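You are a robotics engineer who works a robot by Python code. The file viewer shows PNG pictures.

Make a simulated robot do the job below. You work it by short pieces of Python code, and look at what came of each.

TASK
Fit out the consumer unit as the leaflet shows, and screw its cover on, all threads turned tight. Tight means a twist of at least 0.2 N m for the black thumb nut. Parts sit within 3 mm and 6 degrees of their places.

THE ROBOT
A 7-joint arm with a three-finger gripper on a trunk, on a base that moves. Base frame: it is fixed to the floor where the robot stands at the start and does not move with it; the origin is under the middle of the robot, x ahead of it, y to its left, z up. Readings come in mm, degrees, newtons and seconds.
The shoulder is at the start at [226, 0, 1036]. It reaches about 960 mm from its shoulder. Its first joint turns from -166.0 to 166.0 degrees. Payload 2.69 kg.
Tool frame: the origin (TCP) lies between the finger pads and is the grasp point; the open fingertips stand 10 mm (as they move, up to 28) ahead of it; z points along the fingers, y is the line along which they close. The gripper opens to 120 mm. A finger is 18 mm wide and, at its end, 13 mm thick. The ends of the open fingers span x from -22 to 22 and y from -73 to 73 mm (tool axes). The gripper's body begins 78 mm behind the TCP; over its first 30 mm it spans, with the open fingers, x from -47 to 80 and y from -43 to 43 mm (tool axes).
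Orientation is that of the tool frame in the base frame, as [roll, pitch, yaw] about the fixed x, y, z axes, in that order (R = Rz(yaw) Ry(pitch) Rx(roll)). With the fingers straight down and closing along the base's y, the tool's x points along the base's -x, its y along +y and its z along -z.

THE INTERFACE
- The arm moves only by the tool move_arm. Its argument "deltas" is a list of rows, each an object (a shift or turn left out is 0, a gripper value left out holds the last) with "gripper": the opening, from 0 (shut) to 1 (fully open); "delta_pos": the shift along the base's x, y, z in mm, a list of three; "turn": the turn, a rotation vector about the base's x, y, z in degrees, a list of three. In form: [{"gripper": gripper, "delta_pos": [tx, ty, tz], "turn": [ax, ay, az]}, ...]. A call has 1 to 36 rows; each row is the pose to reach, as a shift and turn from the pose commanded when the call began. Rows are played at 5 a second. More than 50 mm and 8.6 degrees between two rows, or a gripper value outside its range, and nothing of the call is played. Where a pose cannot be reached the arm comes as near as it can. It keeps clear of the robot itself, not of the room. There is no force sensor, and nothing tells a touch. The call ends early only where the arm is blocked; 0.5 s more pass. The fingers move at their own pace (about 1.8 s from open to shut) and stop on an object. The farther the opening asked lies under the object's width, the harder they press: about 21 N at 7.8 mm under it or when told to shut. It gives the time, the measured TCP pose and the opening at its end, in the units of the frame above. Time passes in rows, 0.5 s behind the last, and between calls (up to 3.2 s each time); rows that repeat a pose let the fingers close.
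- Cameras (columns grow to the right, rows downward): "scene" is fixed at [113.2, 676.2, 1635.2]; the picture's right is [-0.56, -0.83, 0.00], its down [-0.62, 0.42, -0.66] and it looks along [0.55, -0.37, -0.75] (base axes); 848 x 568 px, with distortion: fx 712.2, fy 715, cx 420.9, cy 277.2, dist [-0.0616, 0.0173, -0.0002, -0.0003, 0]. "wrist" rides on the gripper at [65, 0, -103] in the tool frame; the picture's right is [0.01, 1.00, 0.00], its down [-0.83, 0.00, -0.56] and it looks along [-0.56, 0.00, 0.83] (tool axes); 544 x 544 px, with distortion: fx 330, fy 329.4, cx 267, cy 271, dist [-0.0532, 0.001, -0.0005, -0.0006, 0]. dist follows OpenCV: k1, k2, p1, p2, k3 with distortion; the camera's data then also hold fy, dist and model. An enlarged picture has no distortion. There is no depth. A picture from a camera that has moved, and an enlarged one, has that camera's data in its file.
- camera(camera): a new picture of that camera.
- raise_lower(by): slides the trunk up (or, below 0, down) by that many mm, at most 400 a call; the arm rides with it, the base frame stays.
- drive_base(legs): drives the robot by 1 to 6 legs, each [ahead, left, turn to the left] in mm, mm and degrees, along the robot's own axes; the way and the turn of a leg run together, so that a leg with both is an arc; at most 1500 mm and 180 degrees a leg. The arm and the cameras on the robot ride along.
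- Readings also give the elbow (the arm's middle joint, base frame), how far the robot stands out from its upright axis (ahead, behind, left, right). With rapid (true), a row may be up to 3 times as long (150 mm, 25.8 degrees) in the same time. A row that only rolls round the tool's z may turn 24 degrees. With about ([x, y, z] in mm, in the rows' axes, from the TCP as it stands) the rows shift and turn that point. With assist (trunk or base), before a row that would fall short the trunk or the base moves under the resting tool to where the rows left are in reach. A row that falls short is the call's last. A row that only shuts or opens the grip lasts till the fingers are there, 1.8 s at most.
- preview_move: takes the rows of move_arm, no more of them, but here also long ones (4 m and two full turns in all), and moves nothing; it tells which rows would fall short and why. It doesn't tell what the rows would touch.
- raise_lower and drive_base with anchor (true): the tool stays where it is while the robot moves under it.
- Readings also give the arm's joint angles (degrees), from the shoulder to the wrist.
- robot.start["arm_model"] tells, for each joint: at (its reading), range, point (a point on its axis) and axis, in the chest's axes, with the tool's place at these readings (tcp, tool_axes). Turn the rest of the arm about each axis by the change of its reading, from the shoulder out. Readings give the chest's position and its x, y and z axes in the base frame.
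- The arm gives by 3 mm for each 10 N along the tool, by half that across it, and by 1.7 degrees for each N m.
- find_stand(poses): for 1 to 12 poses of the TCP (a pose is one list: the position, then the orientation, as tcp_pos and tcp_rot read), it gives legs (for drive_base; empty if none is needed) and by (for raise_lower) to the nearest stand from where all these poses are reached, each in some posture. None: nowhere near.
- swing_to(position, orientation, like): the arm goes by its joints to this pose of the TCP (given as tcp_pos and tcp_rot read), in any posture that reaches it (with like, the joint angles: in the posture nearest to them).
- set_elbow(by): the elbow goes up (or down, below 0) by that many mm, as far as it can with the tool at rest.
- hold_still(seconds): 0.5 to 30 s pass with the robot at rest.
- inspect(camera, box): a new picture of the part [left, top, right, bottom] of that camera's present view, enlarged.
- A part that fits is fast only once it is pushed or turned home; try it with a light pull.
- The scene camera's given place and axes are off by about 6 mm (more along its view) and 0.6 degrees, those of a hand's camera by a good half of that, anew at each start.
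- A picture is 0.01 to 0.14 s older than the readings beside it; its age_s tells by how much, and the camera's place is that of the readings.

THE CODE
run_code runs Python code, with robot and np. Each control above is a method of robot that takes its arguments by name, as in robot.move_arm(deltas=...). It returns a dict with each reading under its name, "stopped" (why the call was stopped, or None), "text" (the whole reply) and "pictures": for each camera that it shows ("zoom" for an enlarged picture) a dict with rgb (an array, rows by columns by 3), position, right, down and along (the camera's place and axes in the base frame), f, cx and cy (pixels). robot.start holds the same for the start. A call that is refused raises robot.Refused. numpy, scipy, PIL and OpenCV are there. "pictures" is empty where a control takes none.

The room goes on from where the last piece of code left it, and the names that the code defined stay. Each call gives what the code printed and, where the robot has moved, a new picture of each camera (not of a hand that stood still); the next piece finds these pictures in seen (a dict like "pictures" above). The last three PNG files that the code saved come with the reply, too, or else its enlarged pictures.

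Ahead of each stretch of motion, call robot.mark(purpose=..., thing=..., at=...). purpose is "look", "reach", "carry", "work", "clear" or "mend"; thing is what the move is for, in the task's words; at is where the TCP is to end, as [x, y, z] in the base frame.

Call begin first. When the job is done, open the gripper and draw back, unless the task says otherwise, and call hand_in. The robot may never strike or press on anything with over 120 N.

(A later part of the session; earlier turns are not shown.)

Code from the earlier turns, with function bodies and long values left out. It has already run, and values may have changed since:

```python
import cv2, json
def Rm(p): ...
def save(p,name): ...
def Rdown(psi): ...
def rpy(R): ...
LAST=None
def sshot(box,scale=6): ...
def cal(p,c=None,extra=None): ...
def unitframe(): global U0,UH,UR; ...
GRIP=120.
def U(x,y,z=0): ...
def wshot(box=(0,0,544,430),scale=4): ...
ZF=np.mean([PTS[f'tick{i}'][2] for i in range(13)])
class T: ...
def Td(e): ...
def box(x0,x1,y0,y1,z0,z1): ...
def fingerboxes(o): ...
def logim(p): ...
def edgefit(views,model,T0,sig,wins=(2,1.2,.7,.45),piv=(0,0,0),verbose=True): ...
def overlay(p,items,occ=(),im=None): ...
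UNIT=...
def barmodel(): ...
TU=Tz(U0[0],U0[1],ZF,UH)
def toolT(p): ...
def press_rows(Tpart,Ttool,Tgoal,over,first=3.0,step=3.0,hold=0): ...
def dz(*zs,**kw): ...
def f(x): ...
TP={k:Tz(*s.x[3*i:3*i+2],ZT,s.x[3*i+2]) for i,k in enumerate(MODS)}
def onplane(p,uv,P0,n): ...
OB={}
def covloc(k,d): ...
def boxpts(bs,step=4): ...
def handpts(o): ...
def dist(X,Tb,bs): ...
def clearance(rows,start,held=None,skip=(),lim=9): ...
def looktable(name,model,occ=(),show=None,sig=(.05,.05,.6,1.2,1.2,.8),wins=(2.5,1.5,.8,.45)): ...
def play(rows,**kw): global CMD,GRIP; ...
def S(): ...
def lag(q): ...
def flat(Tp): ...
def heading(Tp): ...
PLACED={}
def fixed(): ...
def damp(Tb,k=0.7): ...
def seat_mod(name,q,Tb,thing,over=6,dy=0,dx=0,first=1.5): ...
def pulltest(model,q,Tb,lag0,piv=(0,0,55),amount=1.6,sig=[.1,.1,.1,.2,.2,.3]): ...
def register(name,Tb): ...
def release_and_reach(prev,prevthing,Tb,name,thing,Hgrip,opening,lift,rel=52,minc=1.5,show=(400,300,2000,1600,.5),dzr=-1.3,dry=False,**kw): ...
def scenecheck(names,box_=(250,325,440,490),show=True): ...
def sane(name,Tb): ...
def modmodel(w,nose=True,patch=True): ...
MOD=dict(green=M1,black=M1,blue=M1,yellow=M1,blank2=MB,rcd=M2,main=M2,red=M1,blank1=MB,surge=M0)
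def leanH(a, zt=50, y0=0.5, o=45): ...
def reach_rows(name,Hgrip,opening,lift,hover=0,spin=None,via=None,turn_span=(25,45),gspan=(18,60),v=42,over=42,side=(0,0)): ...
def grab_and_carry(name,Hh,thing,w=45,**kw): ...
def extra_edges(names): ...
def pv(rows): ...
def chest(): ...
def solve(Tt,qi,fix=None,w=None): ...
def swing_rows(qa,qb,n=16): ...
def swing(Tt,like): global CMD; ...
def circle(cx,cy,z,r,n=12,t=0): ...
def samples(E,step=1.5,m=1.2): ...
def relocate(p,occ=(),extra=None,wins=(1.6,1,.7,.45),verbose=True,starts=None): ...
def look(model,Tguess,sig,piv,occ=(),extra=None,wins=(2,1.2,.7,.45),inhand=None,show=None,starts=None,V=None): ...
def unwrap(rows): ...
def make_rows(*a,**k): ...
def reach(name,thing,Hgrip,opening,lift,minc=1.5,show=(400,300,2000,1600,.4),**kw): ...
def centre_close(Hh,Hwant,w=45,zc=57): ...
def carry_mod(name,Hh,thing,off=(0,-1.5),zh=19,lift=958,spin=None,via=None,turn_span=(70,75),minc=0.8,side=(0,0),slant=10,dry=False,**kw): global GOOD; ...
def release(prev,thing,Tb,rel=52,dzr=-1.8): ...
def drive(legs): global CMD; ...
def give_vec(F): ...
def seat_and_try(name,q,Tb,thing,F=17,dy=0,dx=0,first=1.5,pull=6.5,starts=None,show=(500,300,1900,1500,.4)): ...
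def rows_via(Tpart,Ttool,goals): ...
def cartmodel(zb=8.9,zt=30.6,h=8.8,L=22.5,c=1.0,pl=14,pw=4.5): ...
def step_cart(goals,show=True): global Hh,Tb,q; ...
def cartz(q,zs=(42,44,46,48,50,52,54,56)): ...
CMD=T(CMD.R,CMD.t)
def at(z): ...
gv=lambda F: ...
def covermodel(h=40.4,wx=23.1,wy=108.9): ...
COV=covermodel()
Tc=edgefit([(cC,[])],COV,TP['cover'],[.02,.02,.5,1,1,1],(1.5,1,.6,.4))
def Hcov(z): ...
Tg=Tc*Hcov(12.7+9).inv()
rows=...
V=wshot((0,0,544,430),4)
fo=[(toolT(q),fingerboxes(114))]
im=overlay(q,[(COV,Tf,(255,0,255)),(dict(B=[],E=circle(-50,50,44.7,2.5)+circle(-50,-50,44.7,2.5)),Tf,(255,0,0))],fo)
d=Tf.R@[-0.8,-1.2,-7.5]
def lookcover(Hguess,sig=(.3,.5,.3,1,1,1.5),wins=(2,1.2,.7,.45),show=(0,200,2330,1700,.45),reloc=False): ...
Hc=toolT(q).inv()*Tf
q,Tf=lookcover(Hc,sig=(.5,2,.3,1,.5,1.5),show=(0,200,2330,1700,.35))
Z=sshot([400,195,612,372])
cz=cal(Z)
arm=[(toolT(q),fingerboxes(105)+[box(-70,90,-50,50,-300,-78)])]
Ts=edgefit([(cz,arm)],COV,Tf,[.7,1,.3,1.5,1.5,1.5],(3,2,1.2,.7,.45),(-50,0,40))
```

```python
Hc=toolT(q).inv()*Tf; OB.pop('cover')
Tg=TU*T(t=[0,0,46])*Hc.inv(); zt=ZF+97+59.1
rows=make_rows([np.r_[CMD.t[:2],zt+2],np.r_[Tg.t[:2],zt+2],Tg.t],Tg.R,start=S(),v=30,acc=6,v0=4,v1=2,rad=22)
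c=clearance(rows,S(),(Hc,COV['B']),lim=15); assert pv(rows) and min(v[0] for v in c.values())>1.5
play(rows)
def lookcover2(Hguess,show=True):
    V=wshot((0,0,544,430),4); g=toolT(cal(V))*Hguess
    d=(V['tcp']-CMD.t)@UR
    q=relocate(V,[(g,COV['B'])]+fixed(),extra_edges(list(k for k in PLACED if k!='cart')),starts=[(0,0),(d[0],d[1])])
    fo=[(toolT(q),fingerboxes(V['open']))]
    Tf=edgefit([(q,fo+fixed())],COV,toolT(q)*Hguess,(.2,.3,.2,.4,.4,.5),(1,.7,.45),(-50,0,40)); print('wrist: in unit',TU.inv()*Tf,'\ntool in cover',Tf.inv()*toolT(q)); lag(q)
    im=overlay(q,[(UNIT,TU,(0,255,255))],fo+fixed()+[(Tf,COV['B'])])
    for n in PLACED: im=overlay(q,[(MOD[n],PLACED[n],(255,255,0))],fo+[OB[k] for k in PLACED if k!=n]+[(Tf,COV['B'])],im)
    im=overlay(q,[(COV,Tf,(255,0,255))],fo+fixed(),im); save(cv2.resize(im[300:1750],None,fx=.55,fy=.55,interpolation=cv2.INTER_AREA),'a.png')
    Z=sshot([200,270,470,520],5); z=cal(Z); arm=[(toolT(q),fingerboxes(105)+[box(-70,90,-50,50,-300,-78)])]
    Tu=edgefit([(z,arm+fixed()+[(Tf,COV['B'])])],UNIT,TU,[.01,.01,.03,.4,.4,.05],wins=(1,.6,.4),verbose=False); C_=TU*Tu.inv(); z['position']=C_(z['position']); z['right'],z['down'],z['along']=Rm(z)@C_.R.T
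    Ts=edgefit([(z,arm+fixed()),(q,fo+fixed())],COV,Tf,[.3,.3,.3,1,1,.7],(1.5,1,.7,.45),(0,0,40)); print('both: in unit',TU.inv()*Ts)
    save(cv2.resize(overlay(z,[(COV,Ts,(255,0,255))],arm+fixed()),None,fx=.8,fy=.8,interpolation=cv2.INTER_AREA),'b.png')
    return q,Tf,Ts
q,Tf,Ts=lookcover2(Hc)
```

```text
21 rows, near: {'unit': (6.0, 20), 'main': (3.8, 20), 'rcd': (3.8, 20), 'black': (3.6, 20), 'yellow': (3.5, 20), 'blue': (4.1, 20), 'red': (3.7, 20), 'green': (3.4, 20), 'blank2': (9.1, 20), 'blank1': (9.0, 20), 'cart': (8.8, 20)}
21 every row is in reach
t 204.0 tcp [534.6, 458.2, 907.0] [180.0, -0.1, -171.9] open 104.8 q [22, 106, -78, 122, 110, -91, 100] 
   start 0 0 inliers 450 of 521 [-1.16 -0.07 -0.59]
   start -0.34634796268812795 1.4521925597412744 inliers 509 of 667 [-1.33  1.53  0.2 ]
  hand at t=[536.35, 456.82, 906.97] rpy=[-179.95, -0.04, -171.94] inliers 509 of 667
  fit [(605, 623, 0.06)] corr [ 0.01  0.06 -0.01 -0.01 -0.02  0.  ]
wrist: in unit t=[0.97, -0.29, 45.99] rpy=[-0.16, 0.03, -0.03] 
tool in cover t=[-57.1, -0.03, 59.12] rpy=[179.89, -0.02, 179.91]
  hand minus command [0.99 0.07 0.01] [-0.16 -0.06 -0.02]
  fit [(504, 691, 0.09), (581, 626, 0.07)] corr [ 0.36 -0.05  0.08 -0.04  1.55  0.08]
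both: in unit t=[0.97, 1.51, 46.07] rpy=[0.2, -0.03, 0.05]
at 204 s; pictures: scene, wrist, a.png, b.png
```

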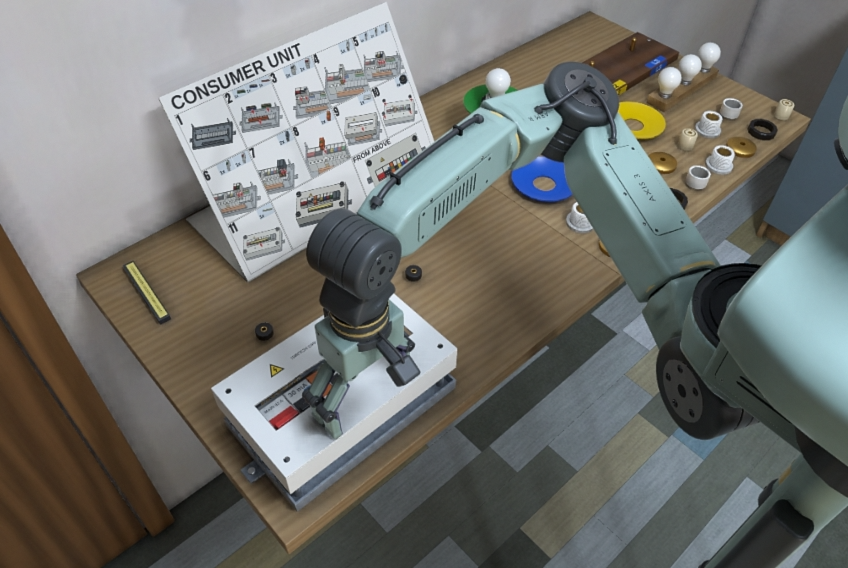

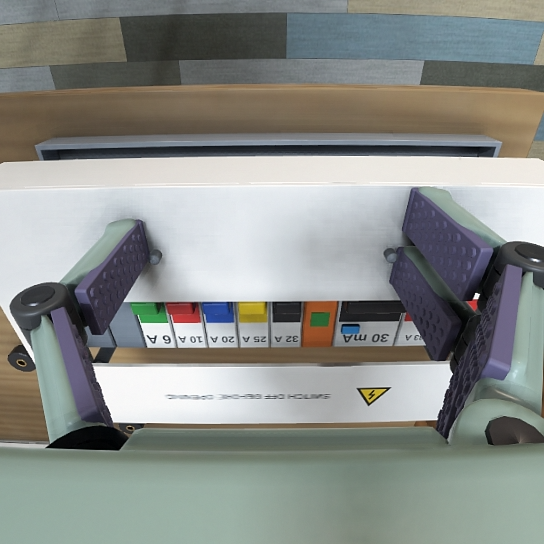

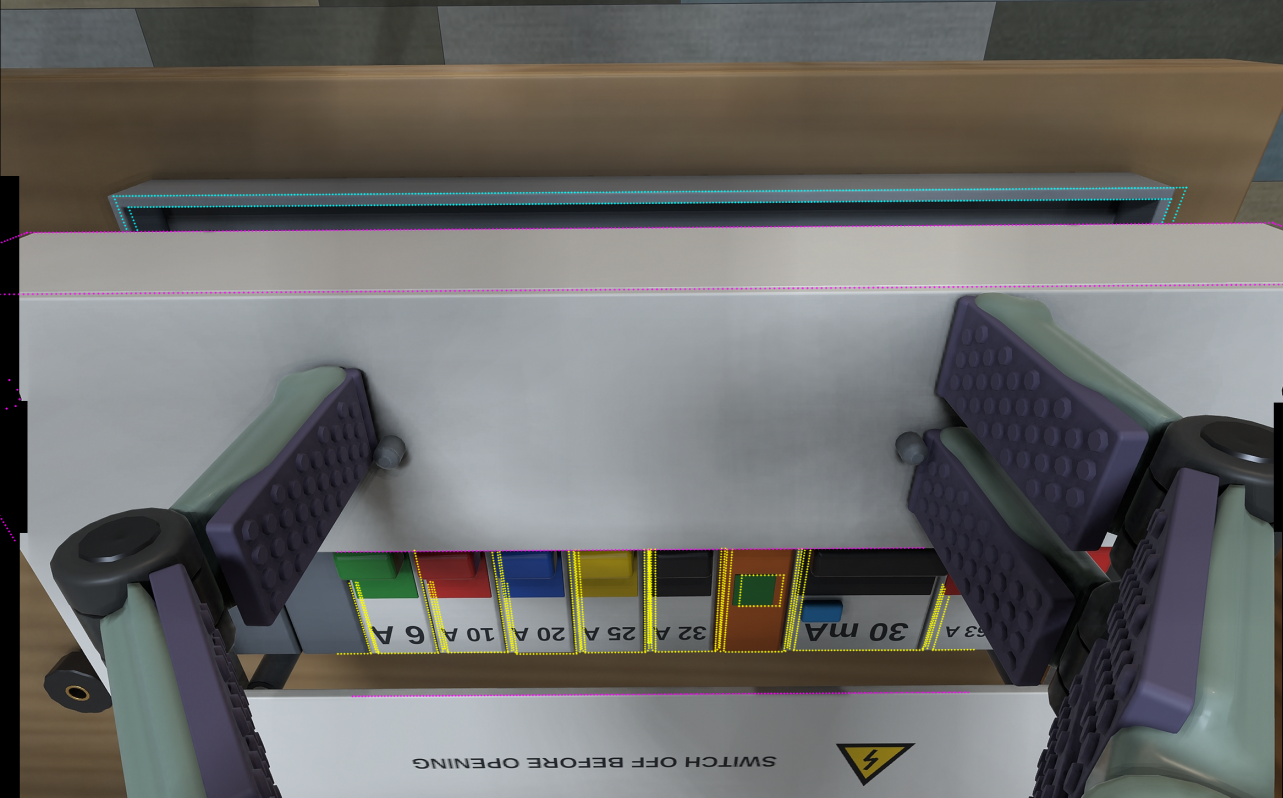

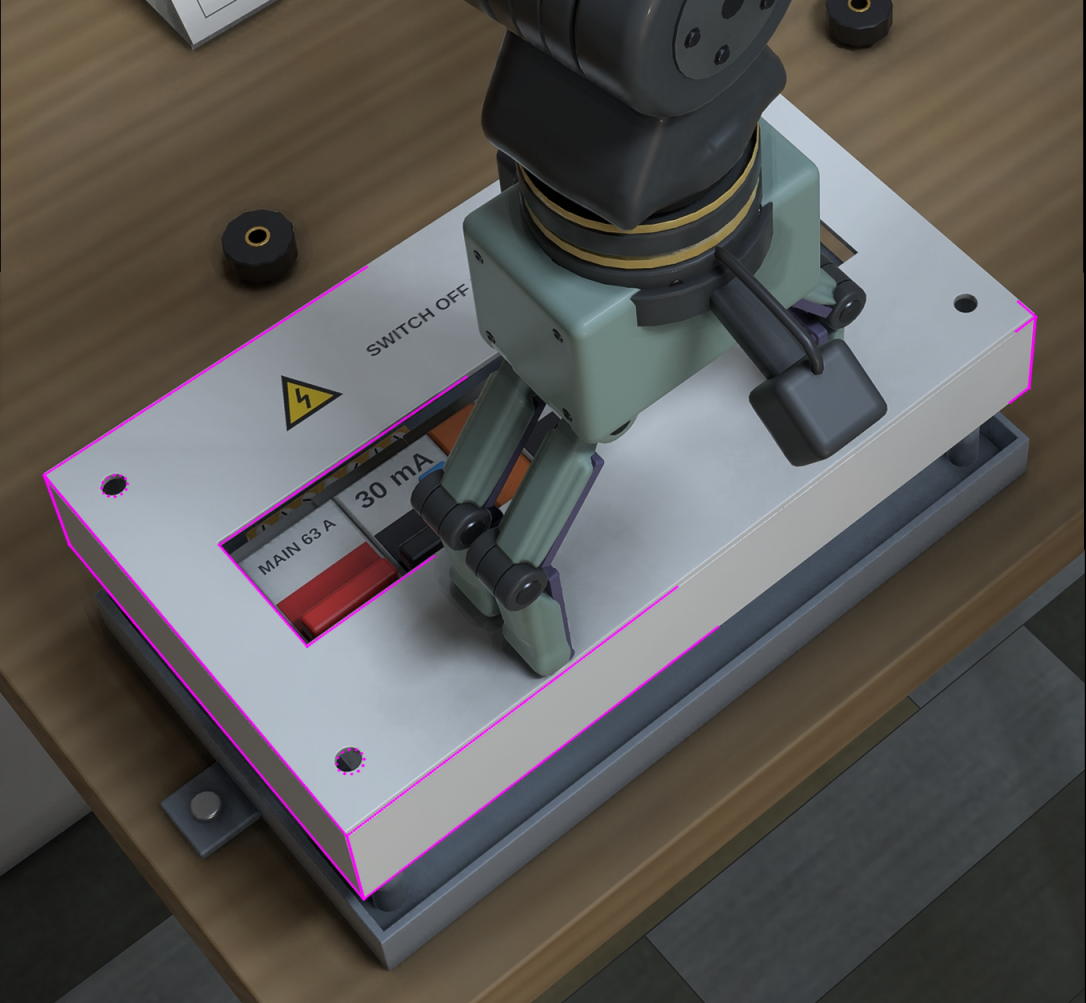

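```python
def relocate(p,occ=(),extra=None,wins=(1.6,1,.7,.45),verbose=True,starts=None):
    q=cal(p); o=[(toolT(q),fingerboxes(p['open']))]+list(occ)
    model=UNIT if extra is None else dict(B=UNIT['B']+extra['B'],E=UNIT['E']+extra['E'])
    best=None; piv=TU.inv()(q['tcp'])
    for dx,dy in starts or [(0,0)]:
        Tf=edgefit([(q,o)],model,TU*T(t=[dx,dy,0]),[.1,.1,.15,1.2,1.2,.8],wins,piv=piv,verbose=False)
        r=np.concatenate(edgefit.last[1]); sc=(np.abs(r)<.2).sum()/edgefit.last[0][0][6]
        if best is None or sc>best[0]: best=(sc,Tf,edgefit.last[0][0][6])
    C_=TU*best[1].inv(); q['position']=C_(q['position']); q['right'],q['down'],q['along']=Rm(q)@C_.R.T; q['tcp']=C_(q['tcp']); q['R']=C_.R@q['R']
    if verbose: print('  hand at',toolT(q),'inliers',round(best[0],2),'of',best[2])
    return q
def lookcover2(Hguess,l0,sw=.5,ss=.6):
    V=wshot((0,0,544,430),4); g=T(V['R'],CMD.t+l0)*Hguess
    d=(V['tcp']-CMD.t-l0)@UR
    q=relocate(V,[(g,COV['B'])]+fixed(),extra_edges(list(k for k in PLACED)),starts=[(0,0),(d[0],d[1]),(d[0],d[1]+.8),(d[0],d[1]-.8)])
    fo=[(toolT(q),fingerboxes(V['open']))]
    Tf=edgefit([(q,fo+fixed())],COV,toolT(q)*Hguess,(.2,.4,.2,.4,.4,.5),(1,.7,.45),(-50,0,40)); print('wrist: in unit',TU.inv()*Tf,'\ntool in cover',Tf.inv()*toolT(q)); lag(q)
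    im=overlay(q,[(UNIT,TU,(0,255,255))],fo+fixed()+[(Tf,COV['B'])])
    for n in PLACED: im=overlay(q,[(MOD[n],PLACED[n],(255,255,0))],fo+[OB[k] for k in PLACED if k!=n]+[(Tf,COV['B'])],im)
    im=overlay(q,[(COV,Tf,(255,0,255))],fo+fixed(),im); save(cv2.resize(im[500:1700],None,fx=sw,fy=sw,interpolation=cv2.INTER_AREA),'a.png')
    Z=sshot([200,270,470,520],5); z=cal(Z); arm=[(toolT(q),fingerboxes(105)+[box(-70,90,-50,50,-300,-78)])]
    Tu=edgefit([(z,arm+fixed()+[(Tf,COV['B'])])],UNIT,TU,[.01,.01,.03,.4,.4,.05],wins=(1,.6,.4),verbose=False); C_=TU*Tu.inv(); z['position']=C_(z['position']); z['right'],z['down'],z['along']=Rm(z)@C_.R.T
    Ts=edgefit([(z,arm+fixed())],COV,Tf,[.1,.1,.3,1,1,.1],(1.5,1,.7,.45),(0,0,40)); print('scene: in unit',TU.inv()*Ts)
    save(cv2.resize(z['rgb'][450:1100,0:750],None,fx=ss/.6,fy=ss/.6,interpolation=cv2.INTER_AREA),'b.png')
    return q,Tf,Ts
l0=np.array([0.8,1.6,0]); Tn=TU*T(t=[0.9,1.35,46])
play(rows_via(Tn,T(CMD.R,CMD.t+l0),[TU*T(t=[0,0,z]) for z in(45,43.5,41.5,39.8,38.8)]))
q,Tf,Ts=lookcover2(Hc,l0)
```

```text
t 205.5 tcp [534.2, 456.7, 900.3] [180.0, -0.1, -171.9] open 104.8 q [22, 106, -79, 122, 109, -91, 100] 
  hand at t=[534.78, 457.28, 899.45] rpy=[-179.91, -0.01, -171.94] inliers 0.82 of 1052
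  fit [(599, 623, 0.07)] corr [ 0.02  0.12 -0.01 -0.01  0.02  0.12]
wrist: in unit t=[-0.54, 0.38, 38.57] rpy=[-0.19, 0.06, -0.04] 
tool in cover t=[-57.12, -0.07, 58.99] rpy=[179.9, 0.05, 179.92]
  hand minus command [ 0.12  1.98 -0.31] [-0.2  -0.09 -0.03]
  fit [(627, 688, 0.13)] corr [ 0.38 -0.29  0.05  0.17 -0.15  0.06]
scene: in unit t=[-0.17, 0.49, 38.63] rpy=[0.19, -0.23, 0.02]
at 205 s; pictures: scene, wrist, a.png, b.png
```

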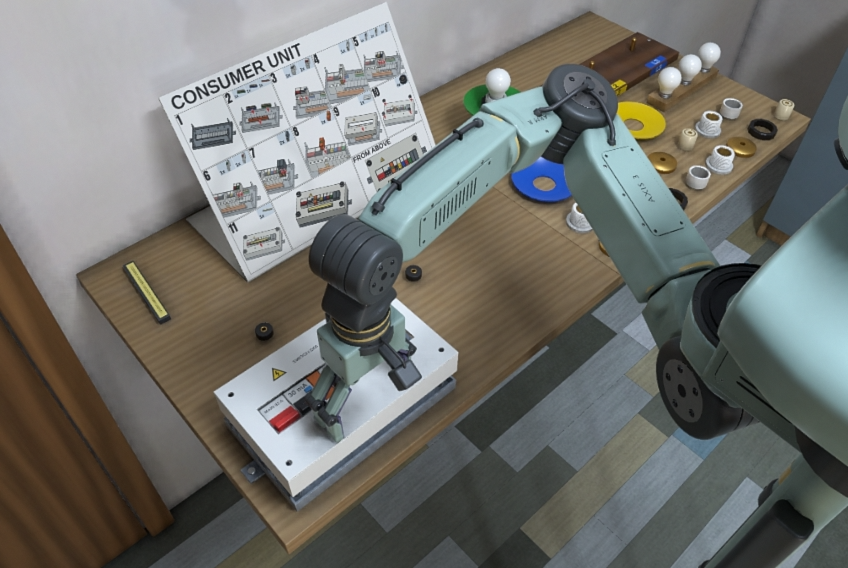

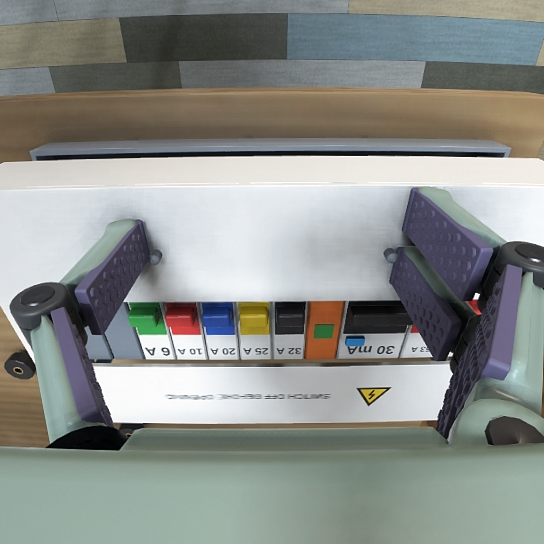

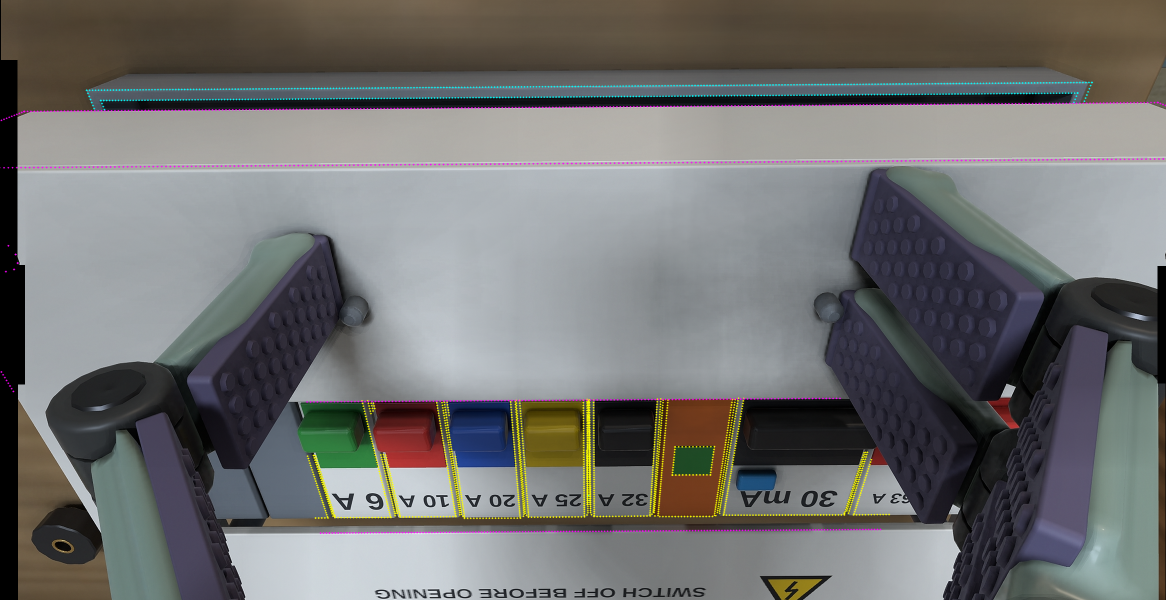

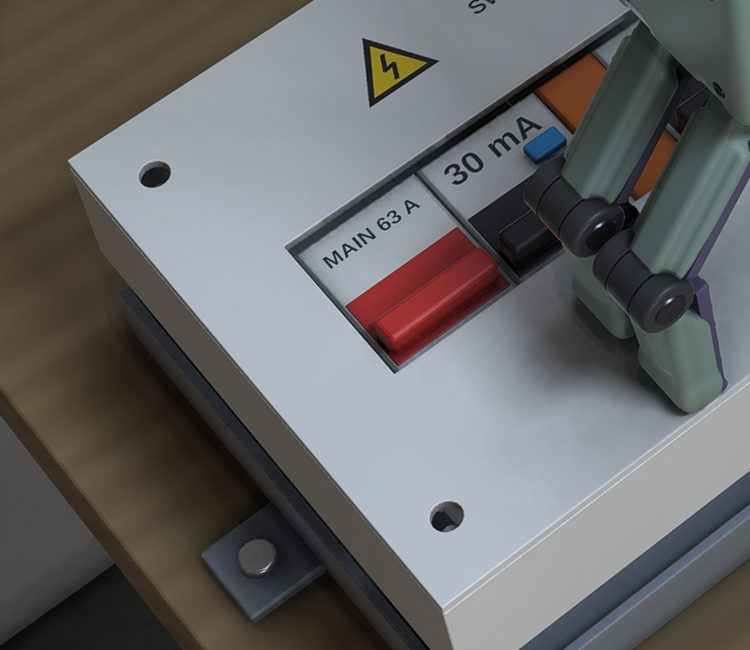

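```python
l0=q['tcp']-CMD.t; Hc=toolT(q).inv()*Tf
play([dict(delta_pos=(UR@[0.2,-0.3,z]).tolist()) for z in(-0.3,-1.3,-2.4,-3.4)])
q,Tf,Ts=lookcover2(Hc,l0,.35,.5)
```

```text
t 206.4 tcp [535.0, 455.4, 897.6] [180.0, -0.1, -171.9] open 104.8 q [22, 106, -79, 122, 109, -90, 100] 
  hand at t=[535.24, 456.15, 896.87] rpy=[179.99, -0.07, -171.93] inliers 0.76 of 1144
  fit [(601, 624, 0.06)] corr [-0.   -0.13  0.01  0.02 -0.01 -0.33]
wrist: in unit t=[-0.19, -0.68, 35.72] rpy=[-0.09, -0.01, -0.01] 
tool in cover t=[-57.09, -0.06, 59.34] rpy=[179.9, -0.09, 179.9]
  hand minus command [0.33 1.12 0.51] [-0.11 -0.02 -0.01]
  fit [(617, 687, 0.13)] corr [ 0.34 -0.28  0.07  0.1  -0.08  0.05]
scene: in unit t=[0.1, -0.52, 35.78] rpy=[0.24, -0.3, 0.06]
at 206 s; pictures: scene, wrist, a.png, b.png
```

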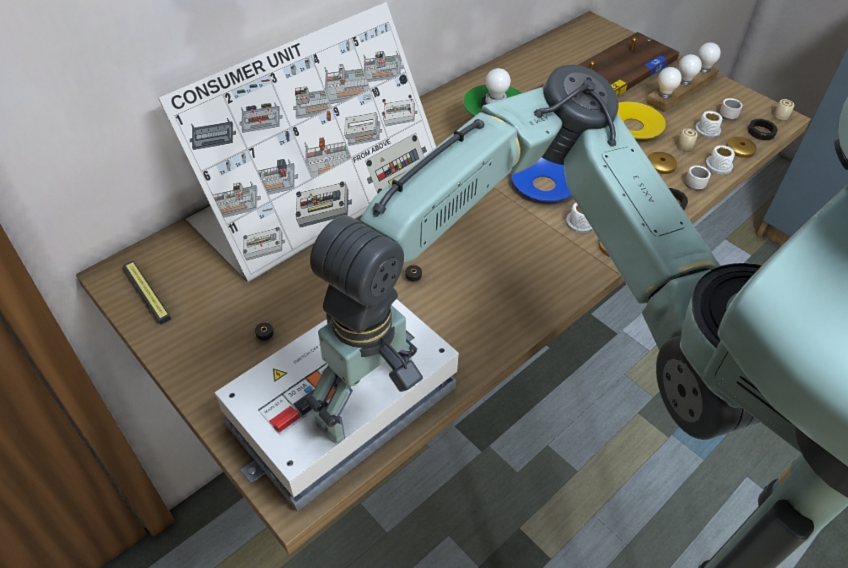

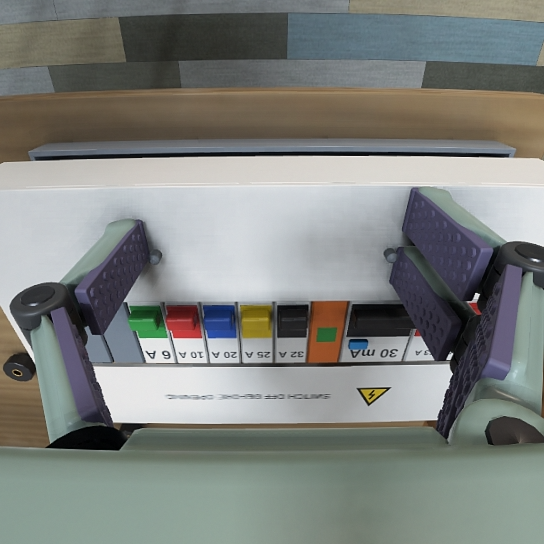

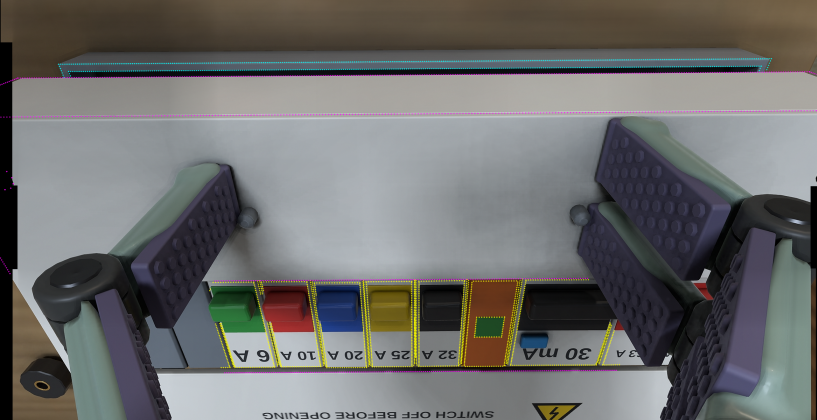

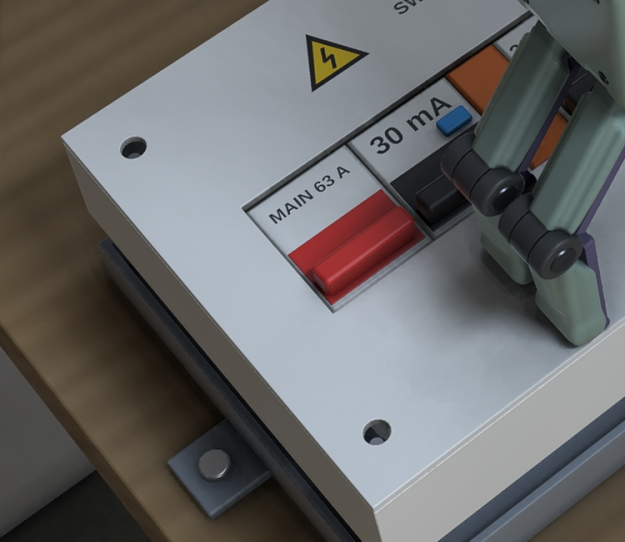

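```python
import inspect as _i
print(CMD.t, rpy(CMD.R), GRIP)
print(l0)
print({k:v for k,v in LAST.items() if k not in ('pictures','text')})
wshot([0,0,544,544],2)
```

```text
[534.90498199 455.02999501 896.35776476] [ 1.79879528e+02 -7.34729860e-02 -1.71915244e+02] 0
[ 0.11579694  1.9780646  -0.30531495]
{'stopped': None, 'time': 206.4, 'tcp_pos': [535.0, 455.4, 897.6], 'tcp_rot': [180.0, -0.1, -171.9], 'opening': 104.8, 'joint angles': [22.5, 105.5, -79.1, 122.4, 108.9, -90.5, 100.2], 'elbow': [615.5, 101.8, 1117.9], "joints allow a turn about the tool's z of": [80.0, -270.0], 'trunk travel left (down, up)': [-591.0, 22.0], 'robot x, y, heading': [49.7, 134.0, 6.9], 'stands out': [625.0, 306.0, 334.0, 306.0], 'chest position': [175.5, 150.3, 1015.9], 'chest axes': [[0.993, 0.1181, -0.0001], [-0.1181, 0.993, -0.0001], [0.0001, 0.0001, 1.0]]}
at 206 s; pictures: 1756_zoom.png, 1757_zoom.png, 1758_zoom.png
```

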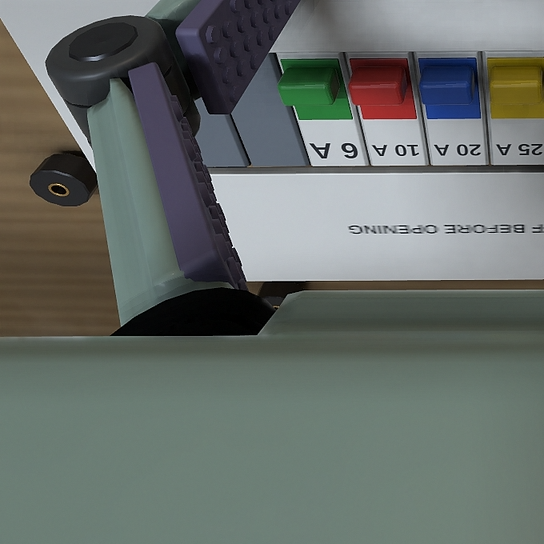

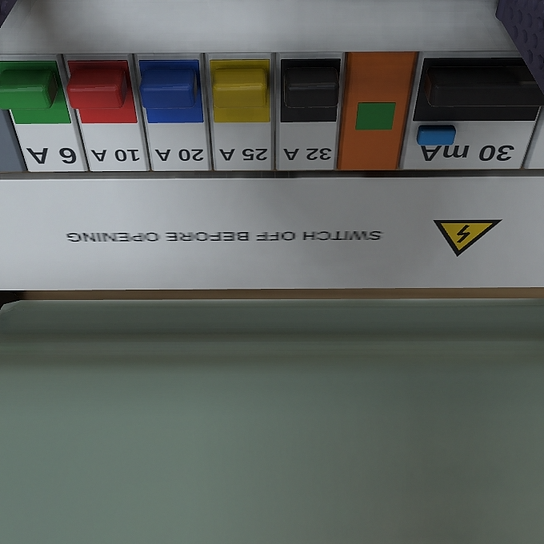

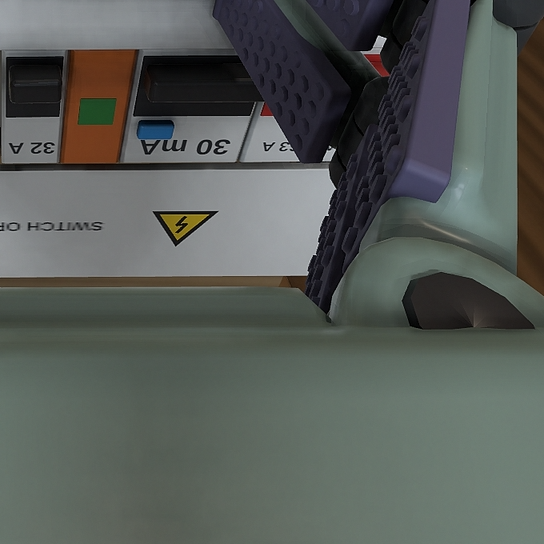

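```python
robot.mark(purpose='carry',thing='cover',at=[534.9,455.2,876])
sh=UR@np.array([0,0.15,0])
r=play([dict(delta_pos=[sh[0],sh[1],z]) for z in (-1.5,-3,-4.8)])
q,Tf,Ts=lookcover2(Hc,l0,.5,.6)
```

```text
t 207.2 tcp [535.4, 455.9, 892.7] [180.0, -0.1, -171.9] open 104.8 q [22, 105, -80, 123, 108, -90, 100] 
  hand at t=[535.36, 456.31, 892.5] rpy=[-179.94, 0.04, -171.97] inliers 0.81 of 1221
  fit [(448, 522, 0.05)] corr [-0.   -0.13  0.   -0.01 -0.01 -0.3 ]
wrist: in unit t=[0.04, -0.67, 31.48] rpy=[-0.17, -0.12, -0.06] 
tool in cover t=[-57.07, -0.05, 59.31] rpy=[179.9, -0.09, 179.91]
  hand minus command [0.47 1.13 0.94] [-0.17 -0.14 -0.06]
  fit [(615, 631, 0.12)] corr [ 0.35 -0.18  0.09  0.32 -0.17  0.05]
scene: in unit t=[0.48, -0.59, 31.53] rpy=[0.19, -0.31, 0.02]
at 207 s; pictures: scene, wrist, a.png, b.png
```

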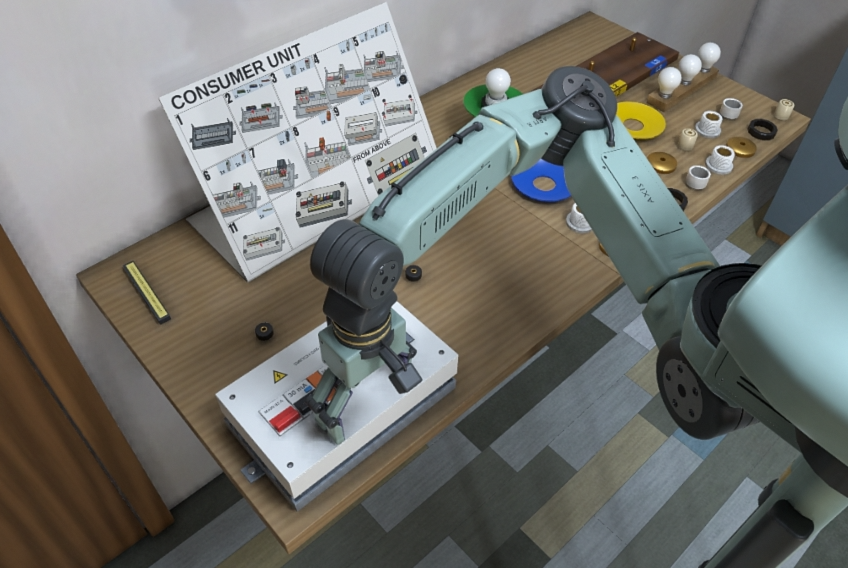

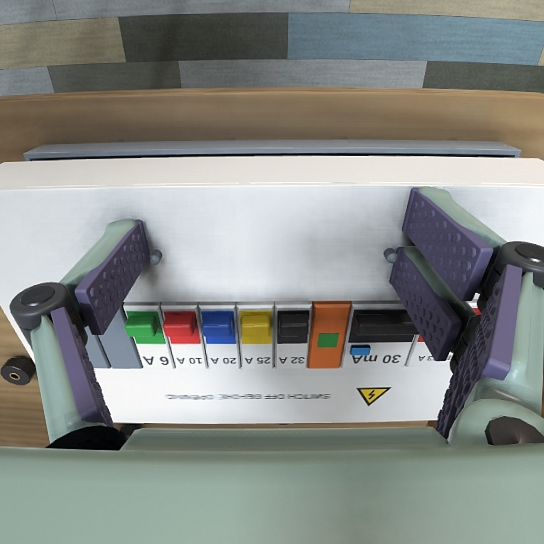

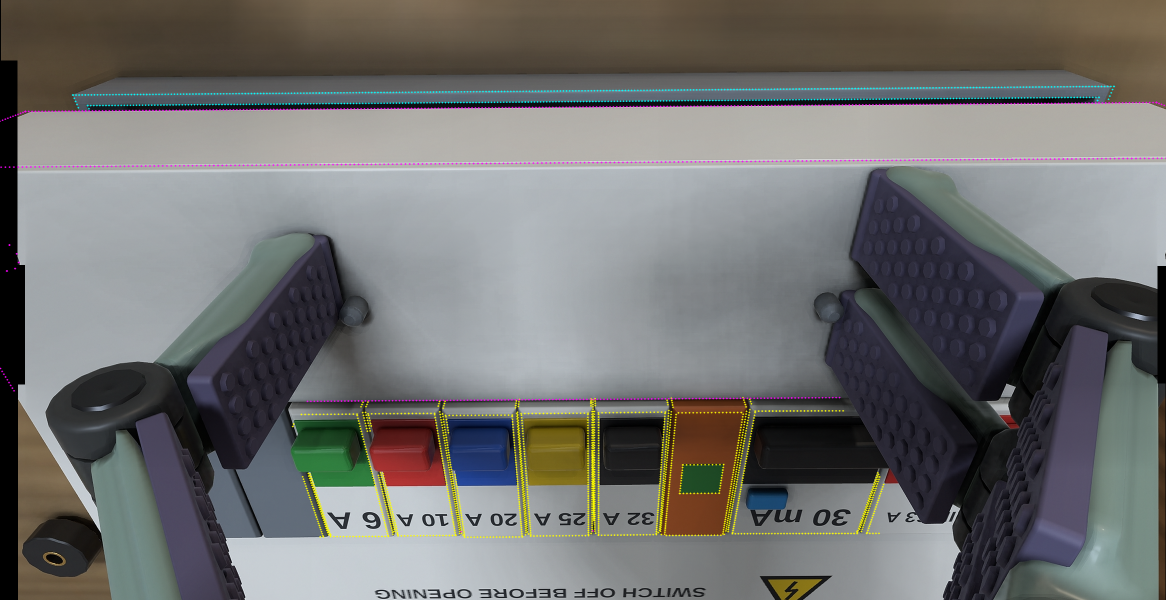

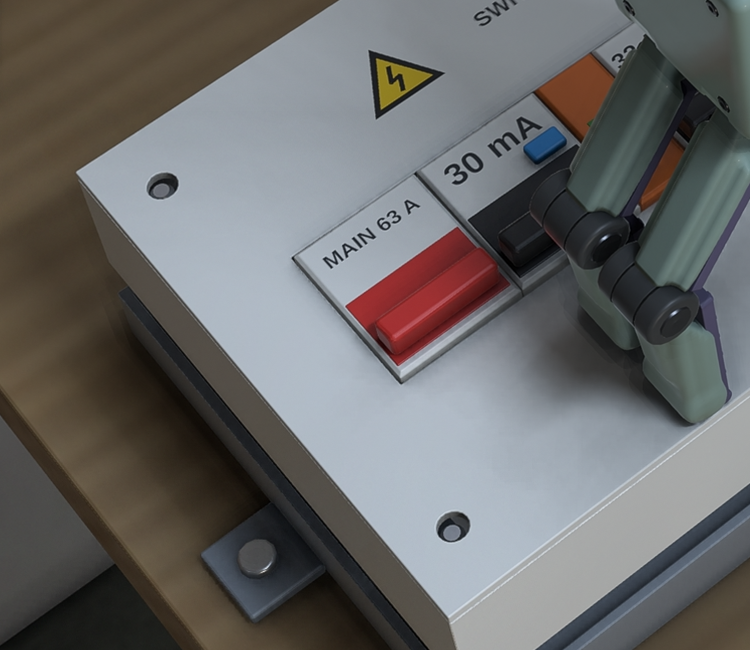

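```python
r=dz(-1.7,-3.4,-5.2)
q,Tf,Ts=lookcover2(Hc,l0,.4,.6)
```

```text
t 208.1 tcp [535.5, 455.2, 888.1] [180.0, -0.1, -171.9] open 104.8 q [22, 105, -80, 123, 108, -90, 100] 
  hand at t=[535.6, 456.34, 886.65] rpy=[179.99, 0.01, -171.92] inliers 0.77 of 768
  fit [(504, 522, 0.05)] corr [-0.02 -0.18 -0.    0.07 -0.1  -0.48]
wrist: in unit t=[0.36, -0.65, 25.47] rpy=[-0.11, -0.14, -0.01] 
tool in cover t=[-57.13, 0.02, 59.5] rpy=[179.88, -0.13, 179.92]
  hand minus command [0.72 1.16 0.3 ] [-0.1 -0.1 -0. ]
  fit [(601, 627, 0.14)] corr [ 0.32 -0.18  0.01  0.07 -0.04  0.05]
scene: in unit t=[0.55, -0.47, 25.52] rpy=[0.21, -0.31, -0.01]
at 208 s; pictures: scene, wrist, a.png, b.png
```

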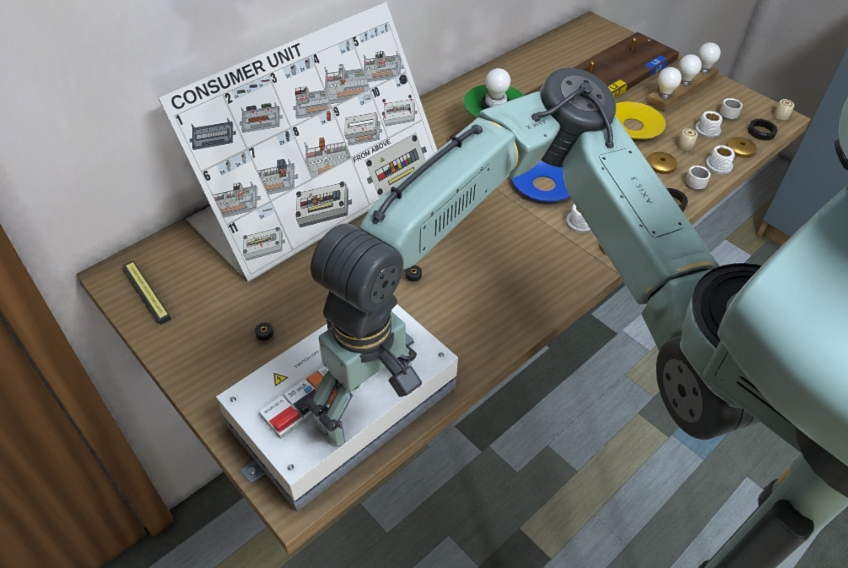

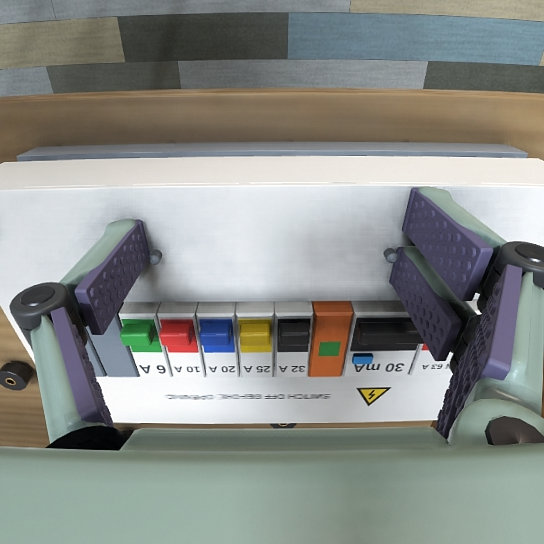

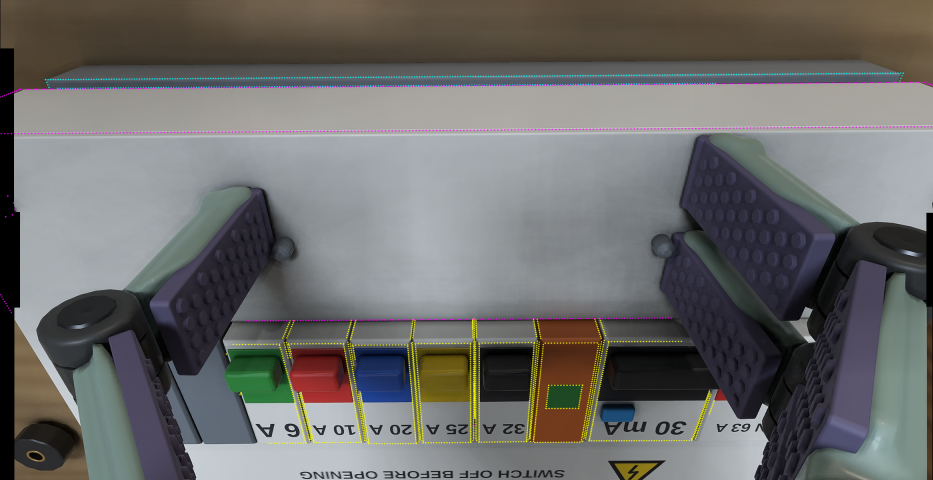

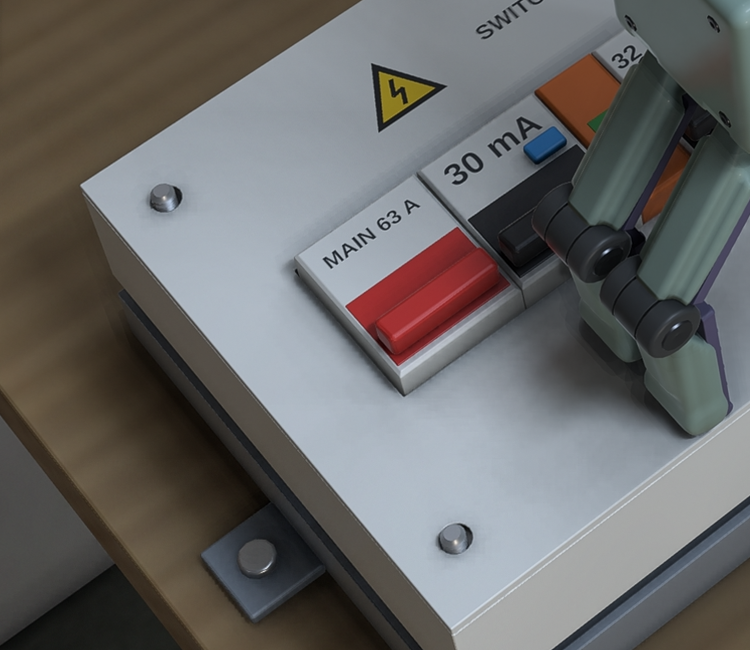

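```python
r=dz(-2.5,-5,-7.2,-9,-10.3)
q,Tf,Ts=lookcover2(Hc,l0,.4,.6)
```

```text
t 209.2 tcp [534.4, 455.5, 879.0] [-180.0, 0.2, -172.0] open 104.8 q [22, 104, -81, 124, 106, -89, 101] 
  hand at t=[534.25, 455.98, 878.26] rpy=[-180.0, 0.22, -171.89] inliers 0.74 of 755
  fit [(503, 522, 0.05)] corr [ 0.01 -0.25  0.01  0.06 -0.08 -0.43]
wrist: in unit t=[-0.76, -0.75, 17.39] rpy=[-0.09, -0.42, 0.02] 
tool in cover t=[-57.1, 0.02, 59.46] rpy=[179.91, -0.2, 179.91]
  hand minus command [-0.63  0.8   2.2 ] [-0.08 -0.31  0.02]
  fit [(557, 623, 0.11)] corr [ 0.34 -0.49  0.03  0.22  0.81  0.04]
scene: in unit t=[-0.2, 0.3, 17.44] rpy=[0.25, -0.92, 0.06]
at 209 s; pictures: scene, wrist, a.png, b.png
```

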